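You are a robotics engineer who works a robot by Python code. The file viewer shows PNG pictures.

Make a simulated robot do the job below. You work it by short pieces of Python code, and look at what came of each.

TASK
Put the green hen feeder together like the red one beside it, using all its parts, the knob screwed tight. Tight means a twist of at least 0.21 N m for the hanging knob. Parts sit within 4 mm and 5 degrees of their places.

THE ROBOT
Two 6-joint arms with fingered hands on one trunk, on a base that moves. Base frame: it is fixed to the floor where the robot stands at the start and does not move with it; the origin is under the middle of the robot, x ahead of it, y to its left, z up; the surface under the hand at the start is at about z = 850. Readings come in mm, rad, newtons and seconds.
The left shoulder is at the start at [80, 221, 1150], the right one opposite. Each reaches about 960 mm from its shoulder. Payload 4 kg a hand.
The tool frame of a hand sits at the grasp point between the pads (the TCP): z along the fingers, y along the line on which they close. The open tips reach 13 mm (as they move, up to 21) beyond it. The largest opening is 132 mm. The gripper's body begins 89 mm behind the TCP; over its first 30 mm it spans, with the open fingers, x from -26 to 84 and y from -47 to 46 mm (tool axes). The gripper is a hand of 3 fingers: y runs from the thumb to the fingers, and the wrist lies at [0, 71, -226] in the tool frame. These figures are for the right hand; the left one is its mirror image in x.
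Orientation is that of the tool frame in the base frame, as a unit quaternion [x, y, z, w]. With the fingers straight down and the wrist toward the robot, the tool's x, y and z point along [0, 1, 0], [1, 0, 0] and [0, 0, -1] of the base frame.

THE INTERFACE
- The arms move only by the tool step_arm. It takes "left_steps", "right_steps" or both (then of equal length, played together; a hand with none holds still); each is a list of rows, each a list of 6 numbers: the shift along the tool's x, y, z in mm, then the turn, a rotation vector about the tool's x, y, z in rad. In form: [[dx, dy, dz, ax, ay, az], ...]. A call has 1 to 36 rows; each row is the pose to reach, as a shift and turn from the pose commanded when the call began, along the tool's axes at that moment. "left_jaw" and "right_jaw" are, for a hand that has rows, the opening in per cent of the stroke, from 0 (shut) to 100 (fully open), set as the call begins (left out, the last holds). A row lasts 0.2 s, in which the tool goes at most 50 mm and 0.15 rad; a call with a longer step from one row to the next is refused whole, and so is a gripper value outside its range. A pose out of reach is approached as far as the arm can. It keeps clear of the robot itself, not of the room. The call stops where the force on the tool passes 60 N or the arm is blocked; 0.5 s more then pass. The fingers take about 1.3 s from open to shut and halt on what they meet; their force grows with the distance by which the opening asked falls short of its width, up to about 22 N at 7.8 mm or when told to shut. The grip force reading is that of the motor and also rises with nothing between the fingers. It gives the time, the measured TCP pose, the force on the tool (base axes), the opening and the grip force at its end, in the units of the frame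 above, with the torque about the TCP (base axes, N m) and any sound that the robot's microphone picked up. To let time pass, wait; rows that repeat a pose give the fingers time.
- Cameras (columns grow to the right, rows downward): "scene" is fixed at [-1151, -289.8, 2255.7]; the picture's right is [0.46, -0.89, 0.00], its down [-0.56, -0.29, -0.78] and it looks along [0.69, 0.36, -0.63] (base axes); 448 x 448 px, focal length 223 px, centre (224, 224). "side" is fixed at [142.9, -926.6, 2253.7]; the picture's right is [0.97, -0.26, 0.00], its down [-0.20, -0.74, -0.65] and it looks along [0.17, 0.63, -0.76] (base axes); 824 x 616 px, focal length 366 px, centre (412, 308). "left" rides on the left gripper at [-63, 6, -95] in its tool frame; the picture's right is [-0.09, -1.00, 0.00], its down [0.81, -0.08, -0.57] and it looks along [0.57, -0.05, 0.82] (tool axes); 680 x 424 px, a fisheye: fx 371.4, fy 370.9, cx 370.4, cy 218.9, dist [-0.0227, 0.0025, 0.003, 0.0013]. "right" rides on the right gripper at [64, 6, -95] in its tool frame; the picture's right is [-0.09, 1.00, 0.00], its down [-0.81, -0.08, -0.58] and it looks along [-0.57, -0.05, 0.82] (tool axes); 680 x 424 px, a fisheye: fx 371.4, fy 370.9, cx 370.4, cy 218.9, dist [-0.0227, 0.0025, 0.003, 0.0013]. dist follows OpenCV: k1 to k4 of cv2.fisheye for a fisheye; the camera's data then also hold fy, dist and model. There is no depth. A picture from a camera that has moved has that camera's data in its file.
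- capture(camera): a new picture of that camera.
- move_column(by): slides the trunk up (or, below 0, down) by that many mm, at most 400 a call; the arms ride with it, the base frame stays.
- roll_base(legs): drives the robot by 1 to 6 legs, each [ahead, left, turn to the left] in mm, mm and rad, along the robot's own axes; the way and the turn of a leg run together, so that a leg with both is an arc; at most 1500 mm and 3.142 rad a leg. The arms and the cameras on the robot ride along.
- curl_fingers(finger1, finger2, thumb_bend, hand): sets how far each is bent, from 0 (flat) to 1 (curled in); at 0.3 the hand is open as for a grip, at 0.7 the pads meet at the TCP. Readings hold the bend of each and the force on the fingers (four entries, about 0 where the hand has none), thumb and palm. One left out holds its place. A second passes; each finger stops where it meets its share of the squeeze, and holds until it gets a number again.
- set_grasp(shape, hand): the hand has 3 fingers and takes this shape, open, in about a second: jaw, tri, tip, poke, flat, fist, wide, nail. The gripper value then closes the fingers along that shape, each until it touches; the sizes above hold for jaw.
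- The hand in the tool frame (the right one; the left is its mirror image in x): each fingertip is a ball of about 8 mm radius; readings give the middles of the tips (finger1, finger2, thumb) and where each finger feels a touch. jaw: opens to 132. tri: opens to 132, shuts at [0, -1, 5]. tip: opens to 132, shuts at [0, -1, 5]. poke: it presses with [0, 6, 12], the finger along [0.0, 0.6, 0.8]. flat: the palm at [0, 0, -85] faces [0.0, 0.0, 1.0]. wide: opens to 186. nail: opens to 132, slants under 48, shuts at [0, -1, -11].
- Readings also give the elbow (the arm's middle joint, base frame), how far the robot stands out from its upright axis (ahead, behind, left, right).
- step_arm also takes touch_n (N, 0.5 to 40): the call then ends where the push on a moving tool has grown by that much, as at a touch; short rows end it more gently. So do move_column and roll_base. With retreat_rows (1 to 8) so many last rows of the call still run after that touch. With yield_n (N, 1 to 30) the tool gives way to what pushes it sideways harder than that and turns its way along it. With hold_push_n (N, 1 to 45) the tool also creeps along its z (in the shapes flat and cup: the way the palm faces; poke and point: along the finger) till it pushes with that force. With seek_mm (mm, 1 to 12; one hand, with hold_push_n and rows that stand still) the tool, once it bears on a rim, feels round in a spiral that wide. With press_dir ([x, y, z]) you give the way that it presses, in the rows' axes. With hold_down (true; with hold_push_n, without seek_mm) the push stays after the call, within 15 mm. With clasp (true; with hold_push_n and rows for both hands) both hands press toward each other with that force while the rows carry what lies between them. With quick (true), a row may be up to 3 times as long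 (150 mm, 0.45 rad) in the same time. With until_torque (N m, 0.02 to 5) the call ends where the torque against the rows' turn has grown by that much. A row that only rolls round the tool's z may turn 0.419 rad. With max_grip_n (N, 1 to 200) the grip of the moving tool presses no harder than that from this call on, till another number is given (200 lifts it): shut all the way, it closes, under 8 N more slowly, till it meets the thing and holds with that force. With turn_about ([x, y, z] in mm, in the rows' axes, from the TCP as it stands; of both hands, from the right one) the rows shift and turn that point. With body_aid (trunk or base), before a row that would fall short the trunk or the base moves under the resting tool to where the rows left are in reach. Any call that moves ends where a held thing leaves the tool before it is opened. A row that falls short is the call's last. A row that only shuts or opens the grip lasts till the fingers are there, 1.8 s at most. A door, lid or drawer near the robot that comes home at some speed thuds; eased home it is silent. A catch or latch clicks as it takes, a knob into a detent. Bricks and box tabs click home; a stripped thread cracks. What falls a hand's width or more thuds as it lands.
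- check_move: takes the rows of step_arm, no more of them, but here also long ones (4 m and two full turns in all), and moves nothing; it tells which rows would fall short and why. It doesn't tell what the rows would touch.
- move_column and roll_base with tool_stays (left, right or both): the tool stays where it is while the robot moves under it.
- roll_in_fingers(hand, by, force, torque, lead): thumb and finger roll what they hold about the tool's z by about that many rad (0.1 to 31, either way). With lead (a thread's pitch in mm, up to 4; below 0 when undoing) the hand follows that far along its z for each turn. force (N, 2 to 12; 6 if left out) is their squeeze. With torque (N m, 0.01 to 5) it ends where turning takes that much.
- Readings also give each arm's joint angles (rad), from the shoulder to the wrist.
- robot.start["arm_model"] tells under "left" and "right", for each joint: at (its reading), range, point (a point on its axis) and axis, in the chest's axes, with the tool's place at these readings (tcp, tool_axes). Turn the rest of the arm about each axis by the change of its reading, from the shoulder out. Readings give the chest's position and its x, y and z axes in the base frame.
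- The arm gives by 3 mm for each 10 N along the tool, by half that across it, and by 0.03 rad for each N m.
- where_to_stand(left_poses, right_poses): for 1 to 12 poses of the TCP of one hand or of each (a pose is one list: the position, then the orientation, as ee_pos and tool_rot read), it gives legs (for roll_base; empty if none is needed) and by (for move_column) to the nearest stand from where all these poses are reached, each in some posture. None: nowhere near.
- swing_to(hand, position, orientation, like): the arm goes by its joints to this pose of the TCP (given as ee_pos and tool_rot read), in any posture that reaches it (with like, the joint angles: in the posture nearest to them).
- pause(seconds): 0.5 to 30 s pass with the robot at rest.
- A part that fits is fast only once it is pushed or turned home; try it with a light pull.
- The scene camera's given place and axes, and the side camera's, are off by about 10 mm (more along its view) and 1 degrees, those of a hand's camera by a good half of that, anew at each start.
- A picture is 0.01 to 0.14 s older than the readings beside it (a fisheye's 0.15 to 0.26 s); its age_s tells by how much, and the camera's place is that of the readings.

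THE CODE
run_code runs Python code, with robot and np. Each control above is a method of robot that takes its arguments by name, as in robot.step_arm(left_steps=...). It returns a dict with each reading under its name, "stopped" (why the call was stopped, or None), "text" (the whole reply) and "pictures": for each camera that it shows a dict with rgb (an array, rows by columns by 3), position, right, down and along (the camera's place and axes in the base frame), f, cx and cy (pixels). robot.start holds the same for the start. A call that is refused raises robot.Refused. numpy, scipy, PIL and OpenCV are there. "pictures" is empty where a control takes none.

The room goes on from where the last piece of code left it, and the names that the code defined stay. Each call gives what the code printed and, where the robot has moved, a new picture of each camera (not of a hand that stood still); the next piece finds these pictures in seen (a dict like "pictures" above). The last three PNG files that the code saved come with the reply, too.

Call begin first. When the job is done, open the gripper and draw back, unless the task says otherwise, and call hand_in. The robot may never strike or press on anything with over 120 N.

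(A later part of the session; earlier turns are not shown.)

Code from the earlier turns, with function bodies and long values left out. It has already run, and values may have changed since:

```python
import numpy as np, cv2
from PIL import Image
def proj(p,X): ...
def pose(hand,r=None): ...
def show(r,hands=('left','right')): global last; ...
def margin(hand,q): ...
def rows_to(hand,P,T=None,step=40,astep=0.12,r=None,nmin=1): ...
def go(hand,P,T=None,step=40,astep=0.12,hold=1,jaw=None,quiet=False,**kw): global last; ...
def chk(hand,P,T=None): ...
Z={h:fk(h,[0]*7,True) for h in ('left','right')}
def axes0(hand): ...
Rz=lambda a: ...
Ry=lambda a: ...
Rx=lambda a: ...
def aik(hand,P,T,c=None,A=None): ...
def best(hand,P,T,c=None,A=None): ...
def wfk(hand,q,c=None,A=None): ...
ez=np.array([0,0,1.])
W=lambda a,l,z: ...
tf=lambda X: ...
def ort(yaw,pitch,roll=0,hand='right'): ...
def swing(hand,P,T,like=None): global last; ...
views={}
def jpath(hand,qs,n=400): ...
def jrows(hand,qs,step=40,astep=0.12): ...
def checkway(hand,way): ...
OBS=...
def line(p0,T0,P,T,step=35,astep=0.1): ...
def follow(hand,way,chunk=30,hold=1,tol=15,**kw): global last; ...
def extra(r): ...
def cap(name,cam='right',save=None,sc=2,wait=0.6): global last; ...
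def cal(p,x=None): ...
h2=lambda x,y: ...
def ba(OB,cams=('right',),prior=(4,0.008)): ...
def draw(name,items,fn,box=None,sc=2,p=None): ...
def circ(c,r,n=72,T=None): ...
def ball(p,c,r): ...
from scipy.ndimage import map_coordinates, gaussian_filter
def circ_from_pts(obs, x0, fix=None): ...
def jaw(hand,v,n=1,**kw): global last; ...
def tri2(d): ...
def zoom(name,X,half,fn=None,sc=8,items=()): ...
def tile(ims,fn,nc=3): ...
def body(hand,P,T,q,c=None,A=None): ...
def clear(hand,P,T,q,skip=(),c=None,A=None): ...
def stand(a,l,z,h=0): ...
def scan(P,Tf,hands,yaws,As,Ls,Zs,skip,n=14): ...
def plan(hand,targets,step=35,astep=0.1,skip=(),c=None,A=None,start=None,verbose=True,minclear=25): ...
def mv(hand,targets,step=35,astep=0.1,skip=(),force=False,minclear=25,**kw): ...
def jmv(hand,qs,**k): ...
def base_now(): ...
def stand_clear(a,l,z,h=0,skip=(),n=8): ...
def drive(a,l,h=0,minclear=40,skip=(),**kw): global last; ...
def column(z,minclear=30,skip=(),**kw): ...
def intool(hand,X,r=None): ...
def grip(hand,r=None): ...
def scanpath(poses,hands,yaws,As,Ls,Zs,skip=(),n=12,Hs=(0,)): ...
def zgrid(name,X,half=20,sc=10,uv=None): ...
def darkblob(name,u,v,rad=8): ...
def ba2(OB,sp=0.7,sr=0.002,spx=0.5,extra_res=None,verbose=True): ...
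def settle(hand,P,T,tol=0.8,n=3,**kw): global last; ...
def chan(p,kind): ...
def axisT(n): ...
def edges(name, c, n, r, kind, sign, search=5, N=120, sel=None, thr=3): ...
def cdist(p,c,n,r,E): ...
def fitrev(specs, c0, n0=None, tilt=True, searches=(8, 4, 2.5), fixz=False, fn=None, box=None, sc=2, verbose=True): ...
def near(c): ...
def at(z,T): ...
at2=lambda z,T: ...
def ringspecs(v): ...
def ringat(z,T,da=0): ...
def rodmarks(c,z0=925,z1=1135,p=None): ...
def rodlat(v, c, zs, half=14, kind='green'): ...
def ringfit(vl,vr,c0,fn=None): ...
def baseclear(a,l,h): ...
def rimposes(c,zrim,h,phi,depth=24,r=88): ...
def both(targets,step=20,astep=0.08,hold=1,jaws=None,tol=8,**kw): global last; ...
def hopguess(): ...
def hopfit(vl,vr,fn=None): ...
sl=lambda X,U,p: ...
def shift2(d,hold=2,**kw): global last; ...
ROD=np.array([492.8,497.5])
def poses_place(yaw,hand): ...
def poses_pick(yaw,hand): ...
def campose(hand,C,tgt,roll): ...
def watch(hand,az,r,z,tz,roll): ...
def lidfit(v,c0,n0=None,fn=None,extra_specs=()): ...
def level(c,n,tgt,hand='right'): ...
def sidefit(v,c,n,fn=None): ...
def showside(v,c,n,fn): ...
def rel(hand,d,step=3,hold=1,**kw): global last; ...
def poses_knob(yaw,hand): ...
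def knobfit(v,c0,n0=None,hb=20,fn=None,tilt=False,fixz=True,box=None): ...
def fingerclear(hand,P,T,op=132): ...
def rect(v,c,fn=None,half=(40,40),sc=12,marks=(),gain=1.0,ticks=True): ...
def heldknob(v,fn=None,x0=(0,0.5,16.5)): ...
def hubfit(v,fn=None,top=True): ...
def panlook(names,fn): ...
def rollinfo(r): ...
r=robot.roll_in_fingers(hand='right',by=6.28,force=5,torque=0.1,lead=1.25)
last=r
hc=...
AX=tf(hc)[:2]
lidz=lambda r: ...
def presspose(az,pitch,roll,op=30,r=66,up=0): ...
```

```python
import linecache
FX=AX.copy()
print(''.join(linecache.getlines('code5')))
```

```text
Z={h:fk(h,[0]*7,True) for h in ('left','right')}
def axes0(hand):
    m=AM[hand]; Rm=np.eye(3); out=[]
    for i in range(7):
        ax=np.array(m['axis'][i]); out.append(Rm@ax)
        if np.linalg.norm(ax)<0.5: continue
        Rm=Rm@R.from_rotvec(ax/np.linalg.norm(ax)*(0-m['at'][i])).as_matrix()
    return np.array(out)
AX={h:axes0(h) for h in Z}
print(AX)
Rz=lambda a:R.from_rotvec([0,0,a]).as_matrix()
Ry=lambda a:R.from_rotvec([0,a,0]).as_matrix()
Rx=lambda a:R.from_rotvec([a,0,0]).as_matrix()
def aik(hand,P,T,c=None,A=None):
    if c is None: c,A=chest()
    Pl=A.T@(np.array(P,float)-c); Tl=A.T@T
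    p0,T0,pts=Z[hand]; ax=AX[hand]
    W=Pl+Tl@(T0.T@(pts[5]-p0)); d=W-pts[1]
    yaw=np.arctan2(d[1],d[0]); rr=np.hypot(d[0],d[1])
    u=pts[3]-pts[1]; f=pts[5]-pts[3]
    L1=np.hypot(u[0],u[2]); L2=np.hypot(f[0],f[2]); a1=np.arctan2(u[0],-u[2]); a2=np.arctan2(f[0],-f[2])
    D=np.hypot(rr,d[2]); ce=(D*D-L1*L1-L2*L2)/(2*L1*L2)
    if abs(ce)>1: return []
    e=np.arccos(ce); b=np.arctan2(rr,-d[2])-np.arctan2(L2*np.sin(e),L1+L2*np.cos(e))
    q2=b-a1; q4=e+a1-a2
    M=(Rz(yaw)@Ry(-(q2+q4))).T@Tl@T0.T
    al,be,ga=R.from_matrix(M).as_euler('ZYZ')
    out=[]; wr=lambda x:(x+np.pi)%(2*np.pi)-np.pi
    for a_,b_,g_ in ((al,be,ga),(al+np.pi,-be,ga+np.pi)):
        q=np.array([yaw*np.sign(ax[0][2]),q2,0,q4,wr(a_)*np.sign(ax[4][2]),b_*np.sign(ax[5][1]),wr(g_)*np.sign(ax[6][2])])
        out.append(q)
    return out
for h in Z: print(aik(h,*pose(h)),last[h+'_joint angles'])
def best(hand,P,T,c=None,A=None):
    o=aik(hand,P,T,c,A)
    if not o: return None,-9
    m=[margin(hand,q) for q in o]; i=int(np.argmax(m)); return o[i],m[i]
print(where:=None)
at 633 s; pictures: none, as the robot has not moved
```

```python
AX={h:axes0(h) for h in Z}
for h in Z: print(aik(h,*pose(h)),last[h+'_joint angles'])
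FX=np.array([486.0,497.5])
for k in('green','rod','pan','collar'): OBS[k]=(FX[0],FX[1])+OBS[k][2:]
def presspose(az,pitch,roll,op=30,r=66,up=0):
    T=ort(az-180,pitch,roll,'left'); y=op/2+8
    tips=np.array([[12,y,5],[-12,y,5],[0,-y,4.5]]); u=W(np.cos(np.radians(az)),np.sin(np.radians(az)),0)
    P=W(*FX,0)+u*(r+8); Xs=P+tips@T.T; rr=np.linalg.norm((Xs-W(*FX,0))[:,:2],axis=1); gap=Xs[:,2]-lidz(rr)-8
    P=P+ez*(up-gap.min()); return P,T,rr,gap-gap.min()
for az in (140,155,170):
  for pitch in (30,45):
    for roll in (150,165,180,195):
        P,T,rr,g=presspose(az,pitch,roll); qs=[q for q in aik('left',P,T) if q[5]<0]
        if qs: print(az,pitch,roll,tf(P).round(),rr.round(),g.round(),qs[0],round(margin('left',qs[0]),2),clear('left',P,T,qs[0]),[tf(x).round() for x in wfk('left',qs[0])[2][5:6]])
```

```text
[array([ 0.26,  0.56,  0.  ,  1.07,  0.86, -1.3 , -2.8 ]), array([ 0.26,  0.56,  0.  ,  1.07, -2.28,  1.3 ,  0.35])] [0.269, 0.55, 0.0, 1.1, 0.855, -1.321, -2.789]
[array([-0.35,  0.68,  0.  ,  1.16,  0.44, -1.29,  2.47]), array([-0.35,  0.68,  0.  ,  1.16, -2.71,  1.29, -0.67])] [-0.353, 0.672, 0.0, 1.189, 0.431, -1.309, 2.478]
140 30 150 [ 429.  545. 1106.] [60. 74. 78.] [23.  9.  0.] [-0.16 -0.01  0.    1.82 -0.27 -1.   -1.21] 0.75 (60, 'cam', 'green') [array([ 254.,  613., 1250.])]
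140 30 165 [ 429.  545. 1102.] [64. 77. 76.] [16.  0.  0.] [-0.16 -0.04  0.    1.8  -0.34 -0.79 -1.35] 0.76 (61, 'palm', 'green') [array([ 243.,  613., 1231.])]
140 30 180 [ 429.  545. 1107.] [68. 79. 74.] [17.  0.  9.] [-0.15 -0.07  0.    1.8  -0.39 -0.59 -1.52] 0.77 (62, 'cam', 'green') [array([ 234.,  617., 1220.])]
140 30 195 [ 429.  545. 1111.] [71. 81. 71.] [17.  0. 18.] [-0.13 -0.08  0.    1.78 -0.35 -0.39 -1.75] 0.78 (61, 'cam', 'green') [array([ 229.,  625., 1208.])]
140 45 150 [ 429.  545. 1105.] [57. 74. 81.] [16.  6.  0.] [-0.21  0.11  0.    1.8  -0.37 -1.31 -1.31] 0.69 (61, 'cam', 'green') [array([ 287.,  585., 1289.])]
140 45 165 [ 429.  545. 1102.] [61. 79. 78.] [11.  0.  0.] [-0.21  0.07  0.    1.81 -0.41 -1.12 -1.48] 0.76 (61, 'cam', 'green') [array([ 273.,  587., 1274.])]
140 45 180 [ 429.  545. 1105.] [66. 82. 74.] [12.  0.  7.] [-0.2   0.03  0.    1.82 -0.4  -0.92 -1.68] 0.74 (63, 'cam', 'green') [array([ 262.,  594., 1265.])]
140 45 195 [ 429.  545. 1108.] [71. 85. 70.] [12.  0. 13.] [-0.18 -0.    0.    1.83 -0.33 -0.73 -1.94] 0.74 (63, 'cam', 'green') [array([ 253.,  604., 1255.])]
155 30 150 [ 419.  529. 1106.] [60. 74. 78.] [23.  9.  0.] [-0.34 -0.02  0.    1.84 -0.58 -1.18 -0.77] 0.73 (60, 'cam', 'green') [array([ 232.,  549., 1250.])]
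155 30 165 [ 419.  529. 1102.] [64. 77. 76.] [16.  0.  0.] [-0.35 -0.05  0.    1.81 -0.74 -1.03 -0.86] 0.75 (61, 'palm', 'green') [array([ 221.,  546., 1231.])]
155 30 180 [ 419.  529. 1107.] [68. 79. 74.] [17.  0.  9.] [-0.36 -0.08  0.    1.81 -0.88 -0.87 -0.96] 0.76 (62, 'cam', 'green') [array([ 212.,  548., 1220.])]
155 30 195 [ 419.  529. 1111.] [71. 81. 71.] [17.  0. 18.] [-0.35 -0.1   0.    1.8  -1.03 -0.71 -1.04] 0.77 (61, 'cam', 'green') [array([ 205.,  554., 1208.])]
155 45 150 [ 419.  529. 1105.] [57. 74. 81.] [16.  6.  0.] [-0.35  0.11  0.    1.8  -0.56 -1.48 -0.97] 0.52 (61, 'cam', 'green') [array([ 271.,  531., 1289.])]
155 45 165 [ 419.  529. 1102.] [61. 79. 78.] [11.  0.  0.] [-0.36  0.07  0.    1.8  -0.66 -1.32 -1.12] 0.69 (61, 'cam', 'green') [array([ 257.,  529., 1274.])]
155 45 180 [ 419.  529. 1105.] [66. 82. 74.] [12.  0.  7.] [-0.37  0.03  0.    1.82 -0.73 -1.14 -1.28] 0.74 (63, 'cam', 'green') [array([ 245.,  533., 1264.])]
155 45 195 [ 419.  529. 1108.] [71. 85. 70.] [12.  0. 13.] [-0.36 -0.01  0.    1.83 -0.77 -0.96 -1.45] 0.73 (63, 'cam', 'green') [array([ 234.,  540., 1255.])]
170 30 150 [ 413.  510. 1106.] [60. 74. 78.] [23.  9.  0.] [-0.5   0.04  0.    1.77 -0.77 -1.44 -0.43] 0.57 (60, 'cam', 'green') [array([ 228.,  482., 1250.])]
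170 30 165 [ 413.  510. 1102.] [64. 77. 76.] [16.  0.  0.] [-0.53  0.02  0.    1.73 -0.94 -1.34 -0.55] 0.67 (61, 'palm', 'green') [array([ 218.,  476., 1231.])]
170 30 180 [ 413.  510. 1107.] [68. 79. 74.] [17.  0.  9.] [-0.54 -0.    0.    1.73 -1.09 -1.24 -0.68] 0.77 (62, 'cam', 'green') [array([ 209.,  476., 1219.])]
170 30 195 [ 413.  510. 1111.] [71. 81. 71.] [17.  0. 18.] [-0.54 -0.03  0.    1.72 -1.24 -1.12 -0.79] 0.85 (61, 'cam', 'green') [array([ 200.,  480., 1208.])]
170 45 150 [ 413.  510. 1105.] [57. 74. 81.] [16.  6.  0.] [-0.47  0.17  0.    1.73 -0.68 -1.69 -0.66] 0.32 (61, 'cam', 'green') [array([ 270.,  474., 1289.])]
170 45 165 [ 413.  510. 1102.] [61. 79. 78.] [11.  0.  0.] [-0.49  0.13  0.    1.72 -0.81 -1.56 -0.83] 0.45 (61, 'cam', 'green') [array([ 257.,  469., 1274.])]
170 45 180 [ 413.  510. 1105.] [66. 82. 74.] [12.  0.  7.] [-0.51  0.1   0.    1.74 -0.92 -1.42 -1.  ] 0.58 (63, 'cam', 'green') [array([ 244.,  469., 1264.])]
170 45 195 [ 413.  510. 1108.] [71. 85. 70.] [12.  0. 13.] [-0.51  0.06  0.    1.76 -1.01 -1.27 -1.16] 0.74 (63, 'cam', 'green') [array([ 232.,  474., 1255.])]
at 633 s; pictures: none, as the robot has not moved
```

```python
ROD=FX.copy()
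mv('left',[watch('left',az,265,1135,1150,rl) for az,rl in((105,150),(120,155),(135,160),(150,165))],minclear=60)
jaw('left',24,n=2)
Pp,Tp,rr,g=presspose(150,30,165,op=32,r=58,up=20); print(rr,g)
mv('left',[(Pp+ez*10+W(-26,15,0),Tp),(Pp,Tp)],step=15,minclear=40,touch_n=3)
cap('t1','left',save='a.png'); cap('t2','right',wait=0)
P,T=pose('left'); print([tf(P+T@np.array(t)).round() for t in last['left_fingertips']])
```

```text
plan left n 10 ok True margin 0.31 jump 0.24 clear (139, 'palm', 'green') q [-0.11 -0.24  0.    2.09 -0.28 -0.84 -1.48]
t 635.4 stopped None base [178.4, 457.3, -0.793] chest z 1579.8
  left [661.0, 150.4, 1138.6] [0.698, -0.516, 0.329, 0.371] F [-0.4, 0.5, -0.5] T [0.02, -0.01, -0.02] w 131.7 g 0.1 q [-0.105, -0.244, 0.0, 2.103, -0.267, -0.846, -1.494]
left jaw 24 w 31.8 g 0.1 tips [[-11.9, 23.4, 5.3], [12.2, 24.3, 4.5], [0.1, -24.6, 3.9]] ff [0.0, 0.0, 0.0, 0.0, 0.0, 0.0] bend [0.6, 0.6, 0.61] F [0.2, -0.2, -0.6] ["left joints allow a turn about the tool's z of: [0.524, -5.236]"]
[56.46 69.52 69.21] [16.74  0.56  0.  ]
plan left n 7 ok True margin 0.50 jump 0.12 clear (55, 'cam', 'green') q [-0.29 -0.03  0.    1.85 -0.61 -0.98 -1.04]
t 641.6 stopped None base [178.4, 457.3, -0.793] chest z 1579.8
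  left [676.4, 64.6, 1124.7] [0.746, -0.439, 0.353, 0.354] F [-0.5, 0.3, 0.4] T [-0.01, 0.03, -0.03] w 31.5 g 0.0 q [-0.302, -0.035, 0.0, 1.864, -0.609, -0.991, -1.049]
[array([ 417.,  505., 1117.]), array([ 429.,  503., 1138.]), array([ 440.,  548., 1117.])]
at 642 s; pictures: scene, left, side, a.png
```

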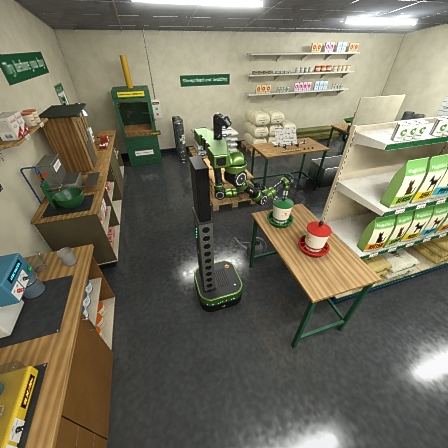

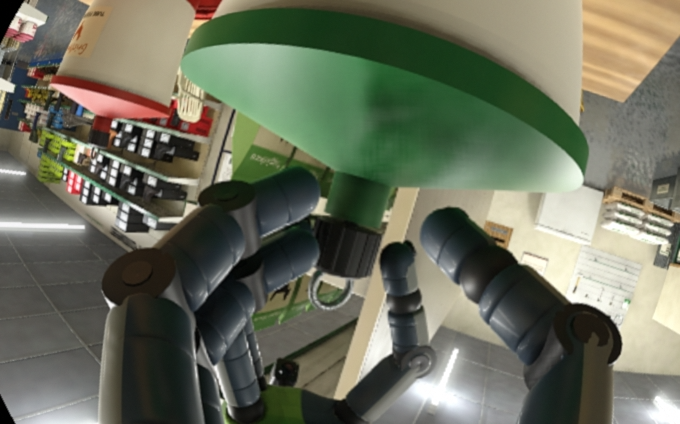

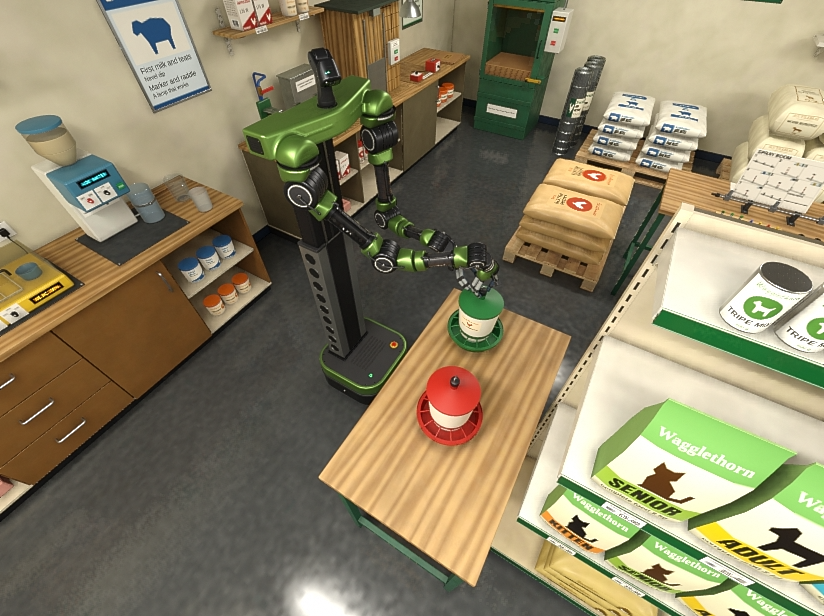

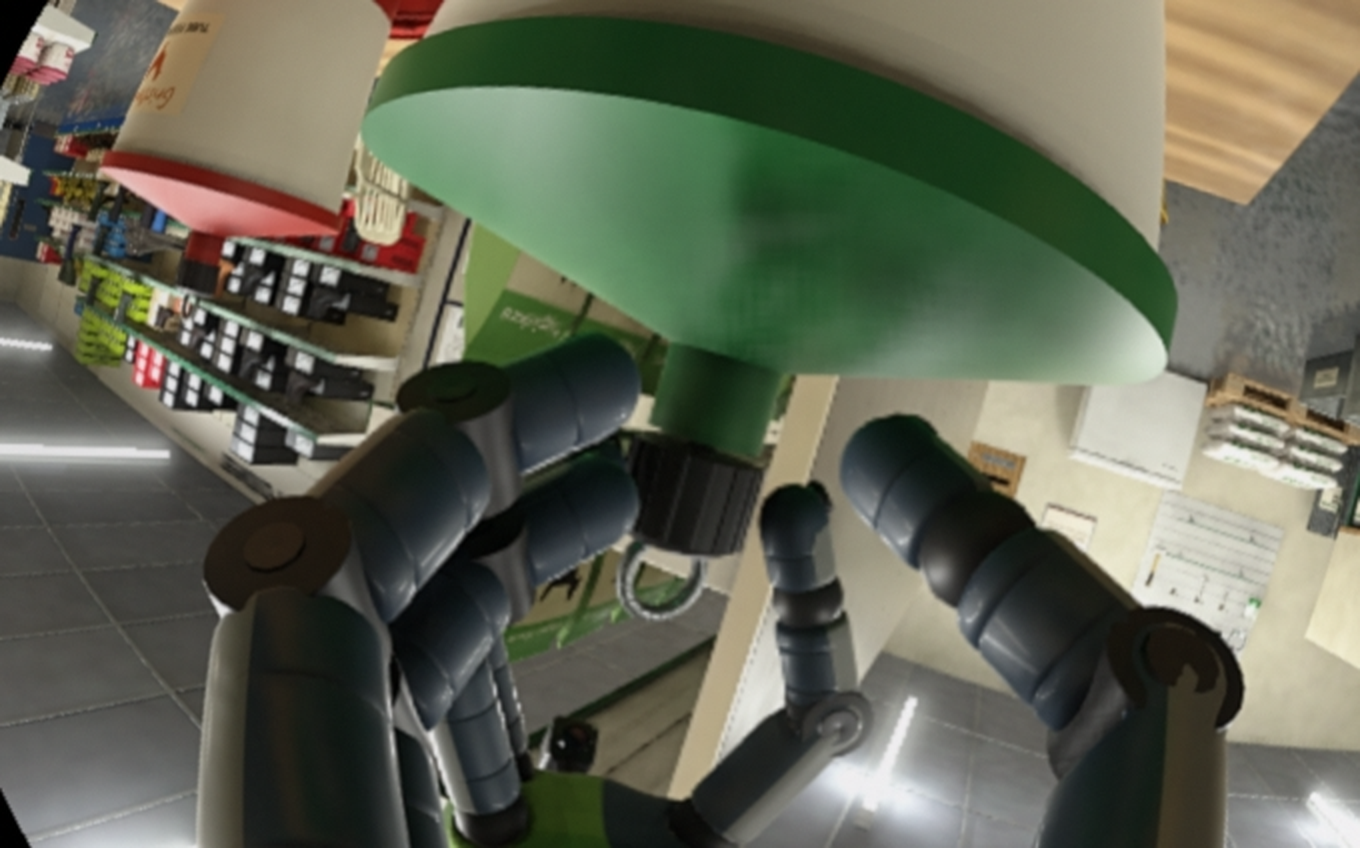

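```python
r=rel('left',-ez*28,step=2,touch_n=2.5)
P,T=pose('left'); pd=(T.T@-ez).tolist()
r=robot.step_arm(left_steps=[[0]*6]*10,hold_push_n=10,press_dir=pd,hold_down=True); last=r; show(r,('left',)); print(extra(r))
cap('t3','left'); cap('t4','right',wait=0); grip('left'); print(tf(pose('left')[0]))
rect('t3',W(*FX,1135),'a.png',half=(45,45),sc=10,gain=1.5);
```

```text
t 644.9 stopped stopped in row 11 (left hand): the force on the tool changed by as much as was asked; the commanded pose now lies on the row's line, as far along as the tool got base [178.4, 457.3, -0.793] chest z 1579.7
  left [676.6, 67.5, 1107.8] [0.747, -0.44, 0.352, 0.353] F [-0.8, -0.3, 0.4] T [0.05, -0.03, -0.03] w 31.8 g 0.1 q [-0.302, -0.042, 0.0, 1.827, -0.627, -0.953, -1.018]
[ 426.16  529.84 1107.8 ] ["stopped in row 11 (left hand): the force on the tool changed by as much as was asked; the commanded pose now lies on the row's line, as far along as the tool got"]
t 647.5 stopped None base [178.4, 457.3, -0.793] chest z 1578.7
  left [676.2, 68.0, 1107.5] [0.744, -0.438, 0.356, 0.358] F [0.1, 2.3, 10.9] T [0.02, -0.28, 0.06] w 30.0 g 0.1 q [-0.3, -0.044, 0.0, 1.819, -0.634, -0.937, -1.0]
["left joints allow a turn about the tool's z of: [1.047, -4.887]"]
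left w 31.2 g 0.0 tips [[-11.9, 23.4, 5.3], [12.2, 24.3, 4.5], [0.1, -24.1, 4.0]] ff [0.0, 0.0, 0.0, 0.0, 10.7, 0.1] touch [None, None, [-4.8, -26.5, 15.1]] F [-0.5, 2.05, 10.85] T [0.04, -0.25, 0.07]
[ 425.8   529.77 1107.4 ]
right dir [-0.38 -0.92  0.  ]
at 648 s; pictures: scene, left, side, a.png
```

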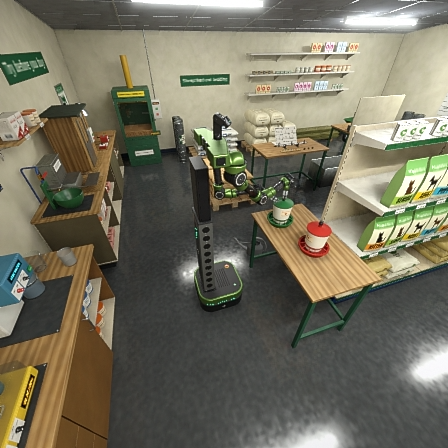

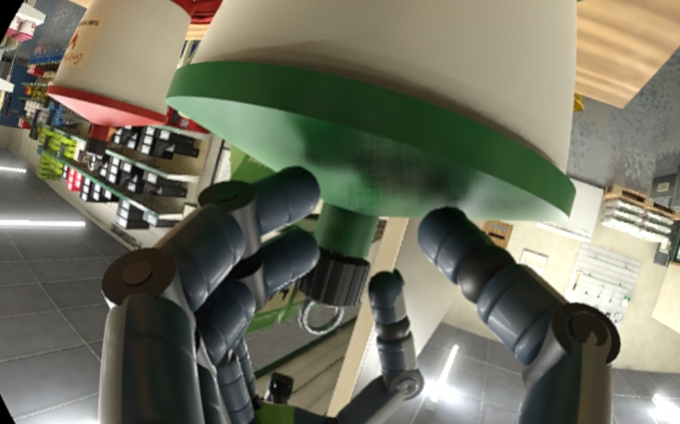

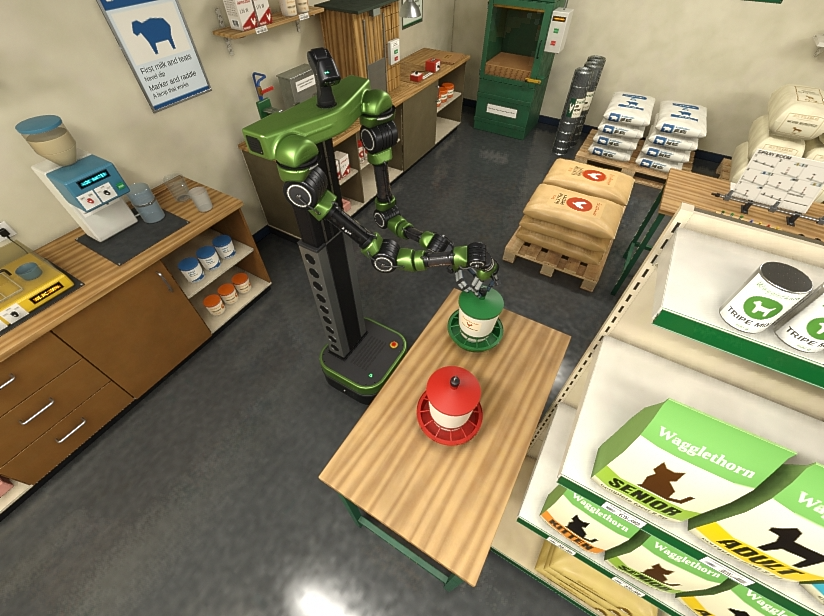

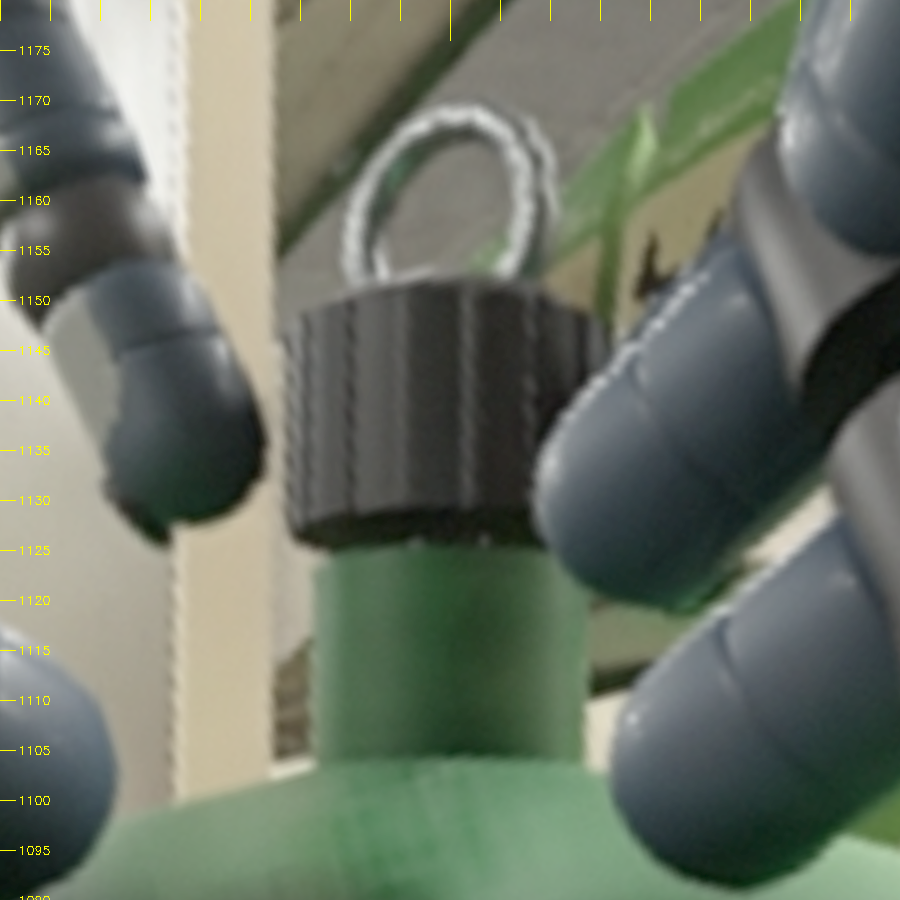

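```python
KC=[0.,0.8,0.]
def yawnow():
    x=tf(pose('right')[1][:,0]); return np.degrees(np.arctan2(x[1],x[0]))
def ft(tag):
    r=last; T=pose('right')[1]; F=np.array(r.get('right_mean force',r['right_wrist_force']))
    print(tag,'yaw %.1f'%yawnow(),'tcp',tf(pose('right')[0]).round(1),'Ftool',(T.T@F).round(1),'Tz',r['right_ft_torque'][2],'w',r['right_gripper_width'],'ff',np.array(r['right_finger forces'])[[0,1,4]],'| L',r['left_wrist_force'],r['stopped'] or '',[l for l in extra(r) if 'joints allow' not in l and 'stopped' not in l])
def turn(ang,per=0.12,lead=0,hold=2,**kw):
    global last
    n_=int(np.ceil(abs(ang)/per)); rows=[[0,0,lead*ang*(i+1)/n_/(2*np.pi),0,0,ang*(i+1)/n_] for i in range(n_)]
    last=robot.step_arm(right_steps=rows+[rows[-1]]*hold,turn_about=KC,**kw); return last
def setjaw(v,n=2,**kw):
    global last
    last=robot.step_arm(right_steps=[[0]*6]*n,right_jaw=v,**kw)
setjaw(29)
last=robot.step_arm(right_steps=[[3.5,1.2,-2.0,0,0,0]]*3); ft('centred')
turn(np.radians(yawnow()-15)); ft('back')
cap('u1','right',save='a.png')
setjaw(0,n=3,max_grip_n=8); last=robot.pause(seconds=0.5); ft('shut'); grip('right')
turn(0.5,per=0.1,lead=1.25,until_torque=0.1,hold=3); ft('half')
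if not last['stopped']: turn(0.5,per=0.1,lead=1.25,until_torque=0.1,hold=3); ft('end')
grip('right')
```

```text
centred yaw -31.2 tcp [ 487.8  495.7 1144.6] Ftool [ 0.3  0.1 -0.2] Tz -0.02 w 37.0 ff [0. 0. 0.] | L [-1.1, 1.3, 10.1]  []
back yaw 14.9 tcp [ 487.3  496.4 1144.8] Ftool [-0.3 -0.3  0.1] Tz -0.03 w 37.0 ff [0.1 0.  0. ] | L [-0.8, 2.2, 10.4]  []
shut yaw 14.8 tcp [ 487.5  496.1 1144.5] Ftool [ 0.3  1.8 -0.2] Tz 0.01 w 24.2 ff [2.3 3.7 4.6] | L [-2.0, 2.9, 11.6]  []
right w 24.2 g 6.3 tips [[11.3, 14.4, 5.5], [-12.0, 17.7, 3.9], [-0.7, -22.2, 4.1]] ff [2.3, 3.7, 0.0, 0.1, 4.6, 0.0] touch [[7.8, 9.5, 5.2], [-9.2, 12.7, 5.2], [-1.2, -16.2, 3.1]] F [-0.62, -1.73, 0.22] T [-0.05, 0.04, 0.01]
half yaw -13.8 tcp [ 487.8  496.4 1144.4] Ftool [ 0.5  3.2 -0.1] Tz 0.06 w 23.9 ff [4.1 5.6 5.5] | L [0.6, 1.8, 8.7]  []
end yaw -42.4 tcp [ 486.2  496.8 1144.9] Ftool [ 0.5  3.7 -0.2] Tz 0.01 w 23.9 ff [4.1 5.4 5.7] | L [1.2, 1.0, 10.5]  []
right w 23.9 g 8.4 tips [[11.3, 14.4, 5.5], [-12.4, 18.3, 6.3], [-0.7, -21.2, 2.7]] ff [4.1, 5.4, 0.1, 0.0, 5.7, 0.0] touch [[7.6, 10.6, 4.9], [-9.2, 13.5, 5.3], [-1.1, -16.2, 3.4]] F [-3.63, -0.63, 0.18] T [0.02, 0.05, 0.01]
at 659 s; pictures: scene, right, side, a.png
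```

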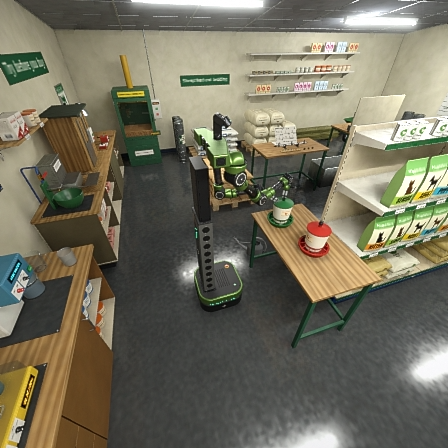

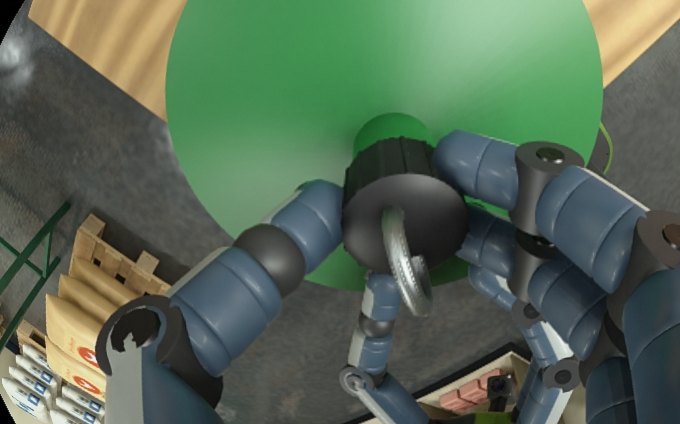

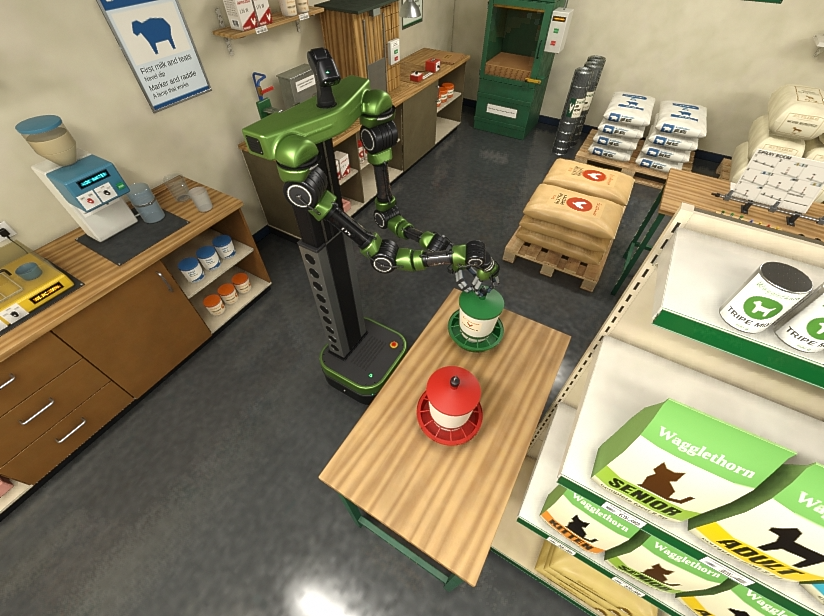

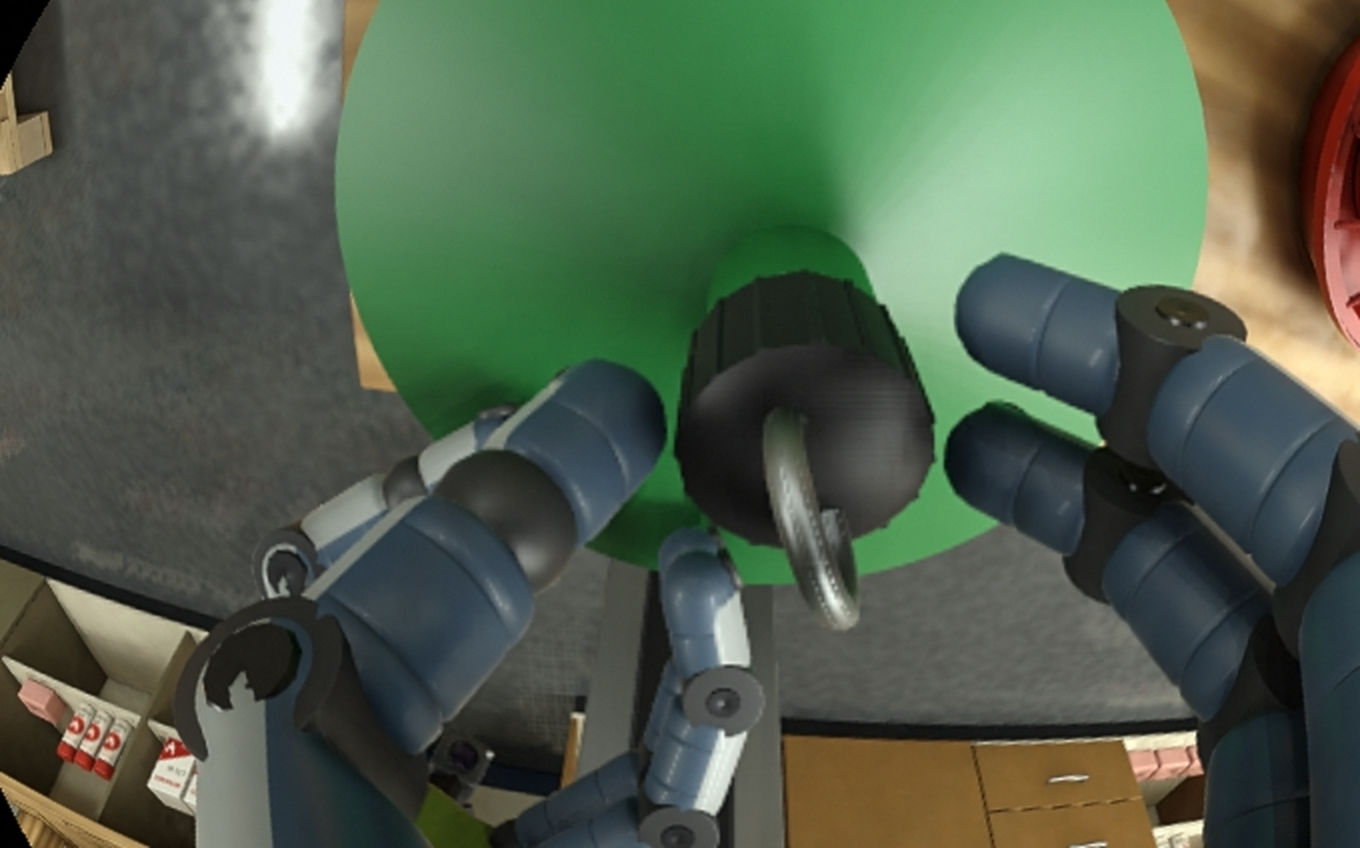

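```python
total=9.42+1.0
def stroke(ut=0.1,grip_n=8,ang=1.0,per=0.1):
    global total,last
    setjaw(29)
    turn(np.radians(yawnow()-15),per=0.14,hold=1)
    setjaw(0,n=3,max_grip_n=grip_n); y0=yawnow()
    turn(ang,per=per,lead=1.25,until_torque=ut,hold=3); total+=np.radians(y0-yawnow()); ft('turns %.2f'%(total/2/np.pi))
    return last['stopped']
for i in range(6):
    if stroke(): break
setjaw(29)
cap('u2','left'); cap('u3','right',wait=0)
rect('u2',W(*FX,1135),'a.png',half=(45,45),sc=10,gain=1.5);
```

```text
turns 1.82 yaw -42.2 tcp [ 487.3  495.3 1143.6] Ftool [-1.   1.4  0.1] Tz -0.01 w 24.5 ff [2.5 4.1 5.3] | L [1.3, 0.9, 9.9]  []
turns 1.98 yaw -42.2 tcp [ 487.3  497.3 1143.4] Ftool [-2.2 -0.3 -0.2] Tz 0.02 w 24.6 ff [3.5 4.3 7.3] | L [1.2, -0.1, 9.5]  []
turns 2.14 yaw -42.2 tcp [ 487.7  495.7 1143.5] Ftool [-1.9  0.7  0.2] Tz 0.02 w 23.6 ff [3.7 3.5 6.4] | L [0.3, 1.2, 10.9]  []
turns 2.29 yaw -42.2 tcp [ 486.7  495.6 1143.2] Ftool [ 0.7 -1.8  0.3] Tz 0.04 w 23.9 ff [5.1 2.9 8.3] | L [0.1, 0.1, 9.8]  []
turns 2.45 yaw -42.4 tcp [ 488.9  494.5 1143.1] Ftool [ 2.6 -0.7 -0.1] Tz 0.06 w 24.4 ff [4.6 2.9 6.5] | L [0.0, 1.0, 10.5]  []
turns 2.61 yaw -42.4 tcp [ 488.5  495.7 1142.7] Ftool [ 2.1 -1.  -0.6] Tz 0.05 w 25.1 ff [4.9 2.5 8.2] | L [-0.7, 2.2, 9.6]  []
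right dir [-0.37 -0.93  0.  ]
at 710 s; pictures: scene, right, side, a.png
```

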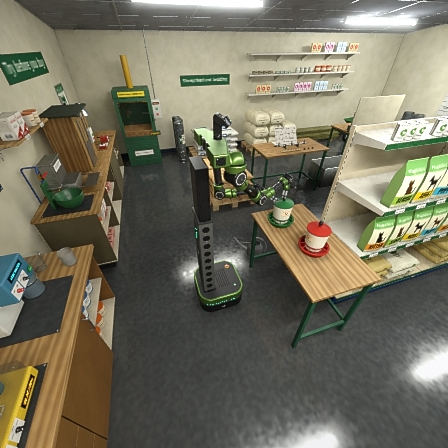

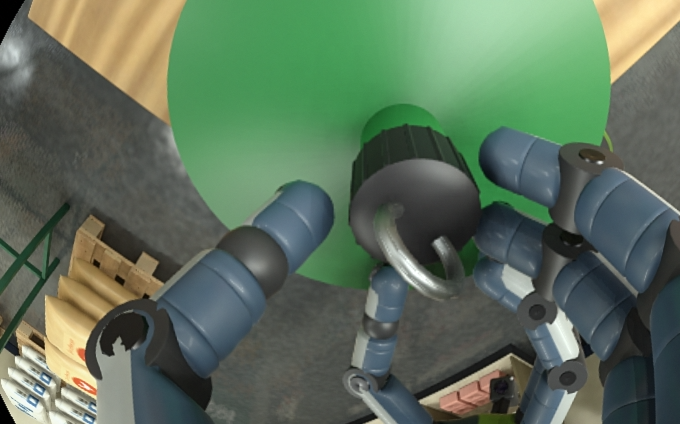

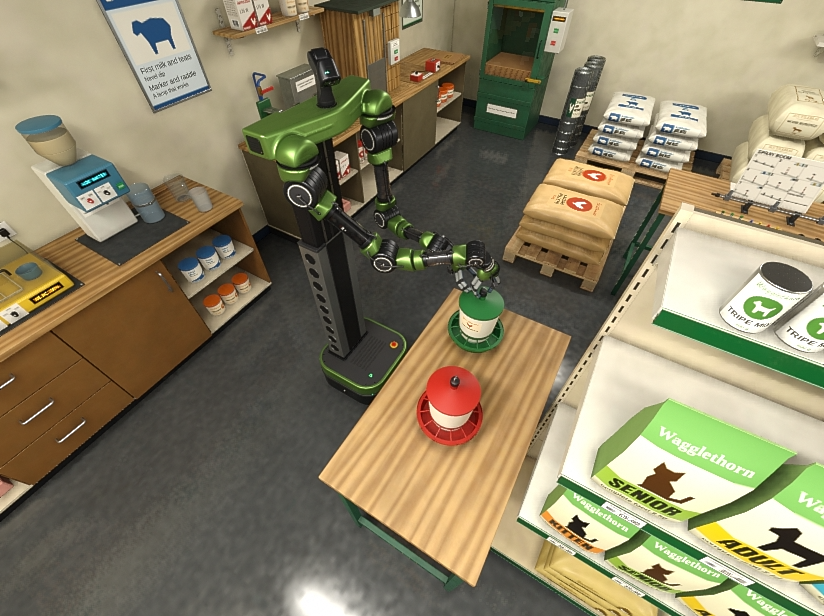

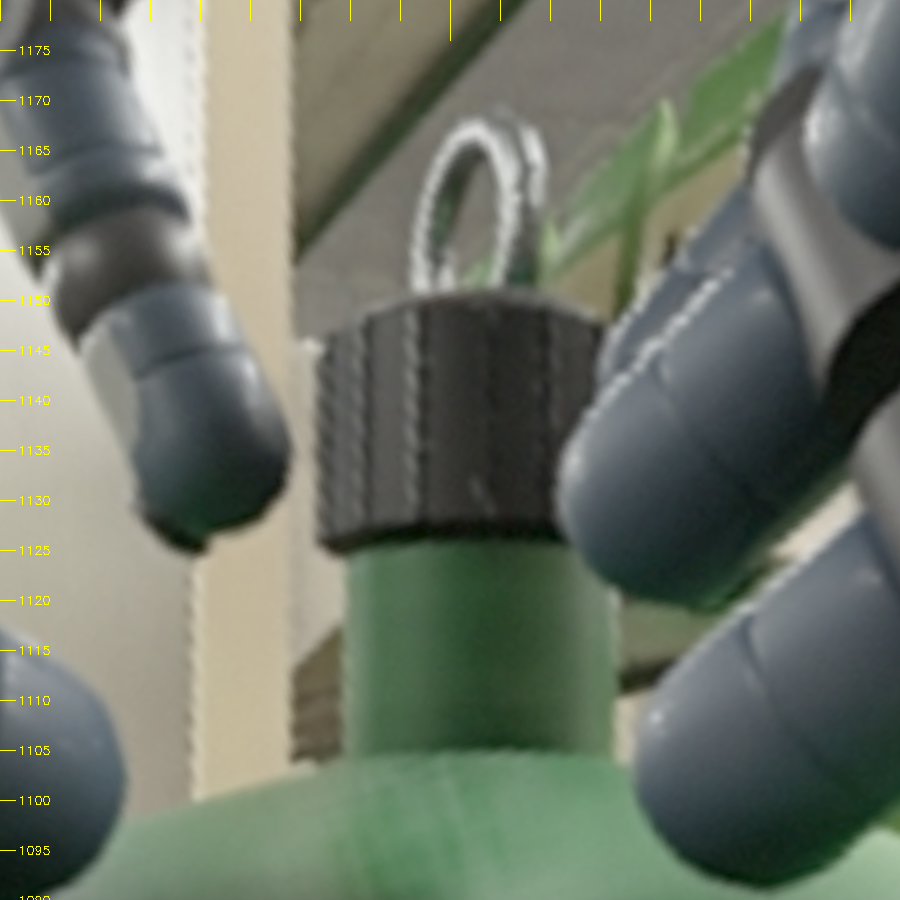

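```python
def knobin(v,fn=None,z=16.5):
    P,T=views[v]['tool']; p=cal(views[v]); I=chan(views[v],'green'); bestx=None
    # coarse: template score of the silhouette, then edge fit
    def outline(c):
        Ub=proj(p,circ(c,16,72)); Ut=proj(p,circ(c+ez*20,16,72)); ub=Ub.mean(0); ut=Ut.mean(0)
        B=Ub[Ub[:,1]<ub[1]-5]; Tt=Ut[Ut[:,1]>ut[1]-5]
        return np.vstack([B,Tt]),np.vstack([(B-ub)/np.linalg.norm(B-ub,axis=1)[:,None],(Tt-ut)/np.linalg.norm(Tt-ut,axis=1)[:,None]])
    for dx in np.arange(-6,6.1,0.5):
        for dy in np.arange(-5,6.1,0.5):
            U,N=outline(P+T@np.array([dx,dy,z])); a=U+N*2; b=U-N*2
            s=np.clip(map_coordinates(I,[a[:,1],a[:,0]],order=1)-map_coordinates(I,[b[:,1],b[:,0]],order=1),-10,25).mean()
            if bestx is None or s>bestx[0]: bestx=(s,dx,dy)
    c0=P+T@np.array([bestx[1],bestx[2],z]); Ub=proj(p,np.array([c0]))[0]; Ut=proj(p,np.array([c0+ez*20]))[0]
    c,_=fitrev([(v,0,16,'green',1,lambda X,U,p:U[1]<Ub[1]-5),(v,20,16,'green',1,lambda X,U,p:U[1]>Ut[1]-5 and U[0]<Ut[0]+45)],c0,tilt=False,searches=(3,2.5),fn=fn,verbose=False)
    return T.T@(c-P),c,bestx
for v in('s2','s4','t4','u1','u3'):
    k,c,b=knobin(v,'a.png' if v=='u3' else None); print(v,k,tf(c),b)
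```

```text
s2 [-0.21  1.74 16.81] [ 490.23  498.02 1128.7 ] (np.float64(20.510434232949837), np.float64(0.0), np.float64(2.0))
s4 [ 2.55  2.83 15.16] [ 484.67  496.35 1126.93] (np.float64(17.008626685197427), np.float64(2.0), np.float64(3.0))
t4 [ 0.64  2.05 15.39] [ 483.63  496.88 1127.62] (np.float64(16.426100185922255), np.float64(0.0), np.float64(2.5))
u1 [-3.47 -0.31 18.24] [ 483.68  495.91 1126.7 ] (np.float64(19.028023568469234), np.float64(-2.0), np.float64(-0.5))
u3 [ 1.97  0.81 17.77] [ 487.67  494.42 1125.22] (np.float64(18.275684405734992), np.float64(3.0), np.float64(0.5))
at 710 s; pictures: a.png
```

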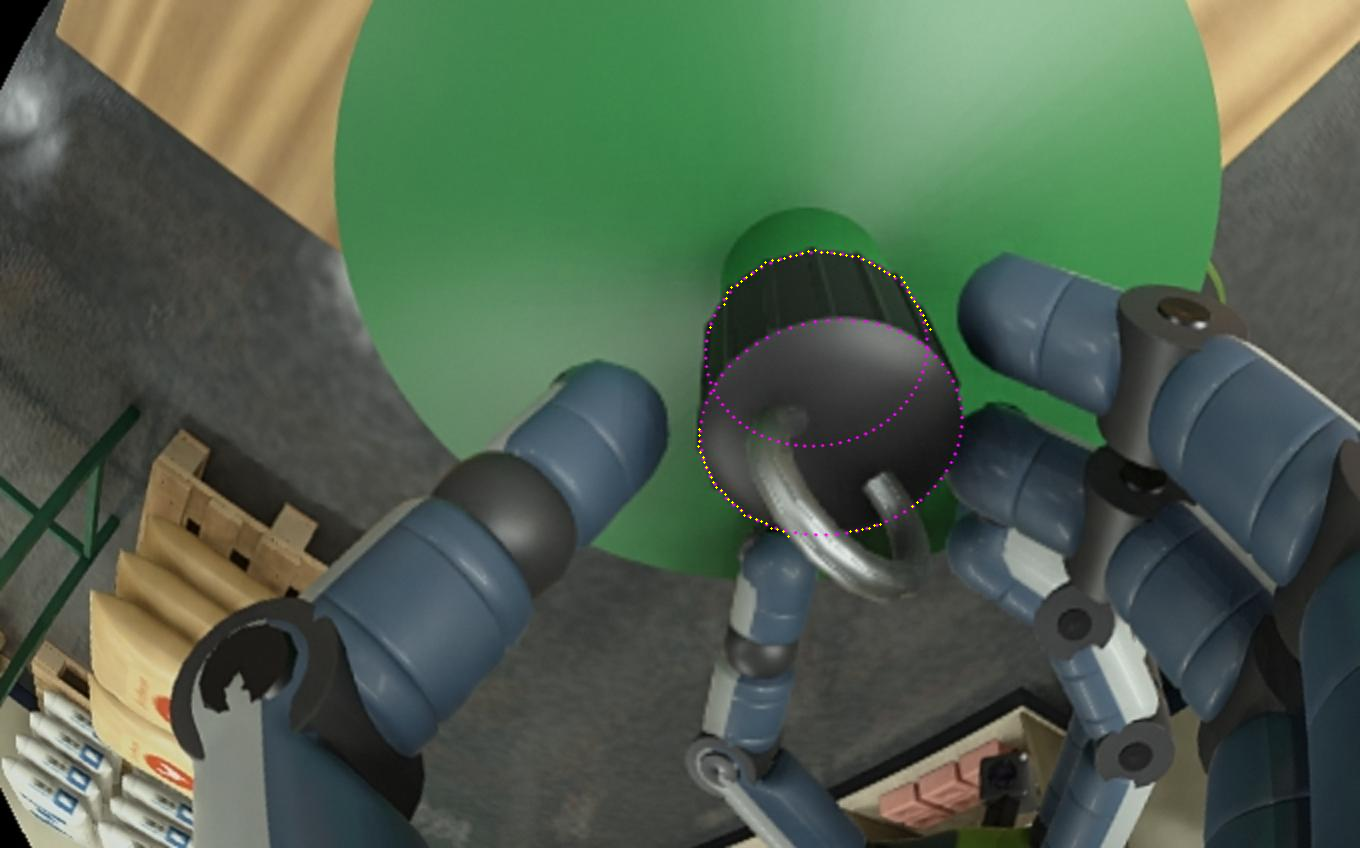

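```python
def recentre(y=15):
    global last
    setjaw(30)
    turn(np.radians(yawnow()-y),per=0.14,hold=1)
    cap('tmp','right',wait=0.5); k,c,b=knobin('tmp',z=17.3); e=np.array([(k[0]+b[1])/2-0.3,(k[1]+b[2])/2-0.8]); e=np.clip(e,-3,3)
    print('  knob in tool',k.round(1),'at',tf(c).round(1),'score',round(b[0]),'shift',e.round(1))
    if np.linalg.norm(e)>0.7 and b[0]>8: last=robot.step_arm(right_steps=[[float(e[0]*.8),float(e[1]*.8),0,0,0,0]]*2)
def stroke(ut=0.1,grip_n=8,ang=1.0,per=0.1):
    global total,last
    recentre()
    setjaw(0,n=3,max_grip_n=grip_n); y0=yawnow()
    turn(ang,per=per,lead=1.25,until_torque=ut,hold=3); total+=np.radians(y0-yawnow()); ft('turns %.2f'%(total/2/np.pi))
    return last['stopped']
for i in range(5):
    if stroke(per=0.08): break
setjaw(30)
cap('u4','left'); cap('u5','right',wait=0)
rect('u4',W(*FX,1135),'a.png',half=(45,45),sc=10,gain=1.5);
```

```text
knob in tool [-0.7  3.2 18. ] at [ 486.6  493.1 1124.2] score 19 shift [-1.2  2.3]
turns 2.77 yaw -42.1 tcp [ 485.9  494.8 1142.1] Ftool [ 1.1 -1.3  0. ] Tz 0.01 w 24.8 ff [3.7 2.2 7.5] | L [-0.3, 1.7, 10.3]  []
  knob in tool [ 0.9  4.6 18.2] at [ 487.8  491.6 1124.6] score 17 shift [0.6 3. ]
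turns 2.93 yaw -42.7 tcp [ 488.1  492.6 1142.5] Ftool [-1.6  0.7 -0.1] Tz 0.05 w 24.1 ff [3.8 3.6 6. ] | L [-0.8, 0.7, 9.4]  []
  knob in tool [ 1.1  2.8 18.9] at [ 488.6  491.5 1124.5] score 17 shift [1.  1.9]
turns 3.09 yaw -42.3 tcp [ 487.8  490.1 1141.6] Ftool [-2.6  0.5 -0.1] Tz 0.05 w 24.7 ff [3.1 4.3 5.8] | L [1.1, -0.3, 9.2]  []
  knob in tool [-0.2  0.  16.8] at [ 487.7  491.  1125. ] score 21 shift [-0.9 -1. ]
turns 3.25 yaw -42.2 tcp [ 487.5  493.  1143.7] Ftool [-2.8 -1.4  0.2] Tz 0.0 w 26.0 ff [2.8 3.1 7.3] | L [1.2, -0.1, 10.8]  []
  knob in tool [ 2.4  0.  19.5] at [ 489.3  491.4 1122.6] score 17 shift [ 2.7 -0.8]
turns 3.41 yaw -42.7 tcp [ 491.   492.8 1141.5] Ftool [2.7 0.5 0.4] Tz 0.05 w 24.0 ff [4.7 3.  6.7] | L [0.7, 3.6, 9.7]  []
right dir [-0.37 -0.93  0.  ]
at 761 s; pictures: scene, right, side, a.png
```

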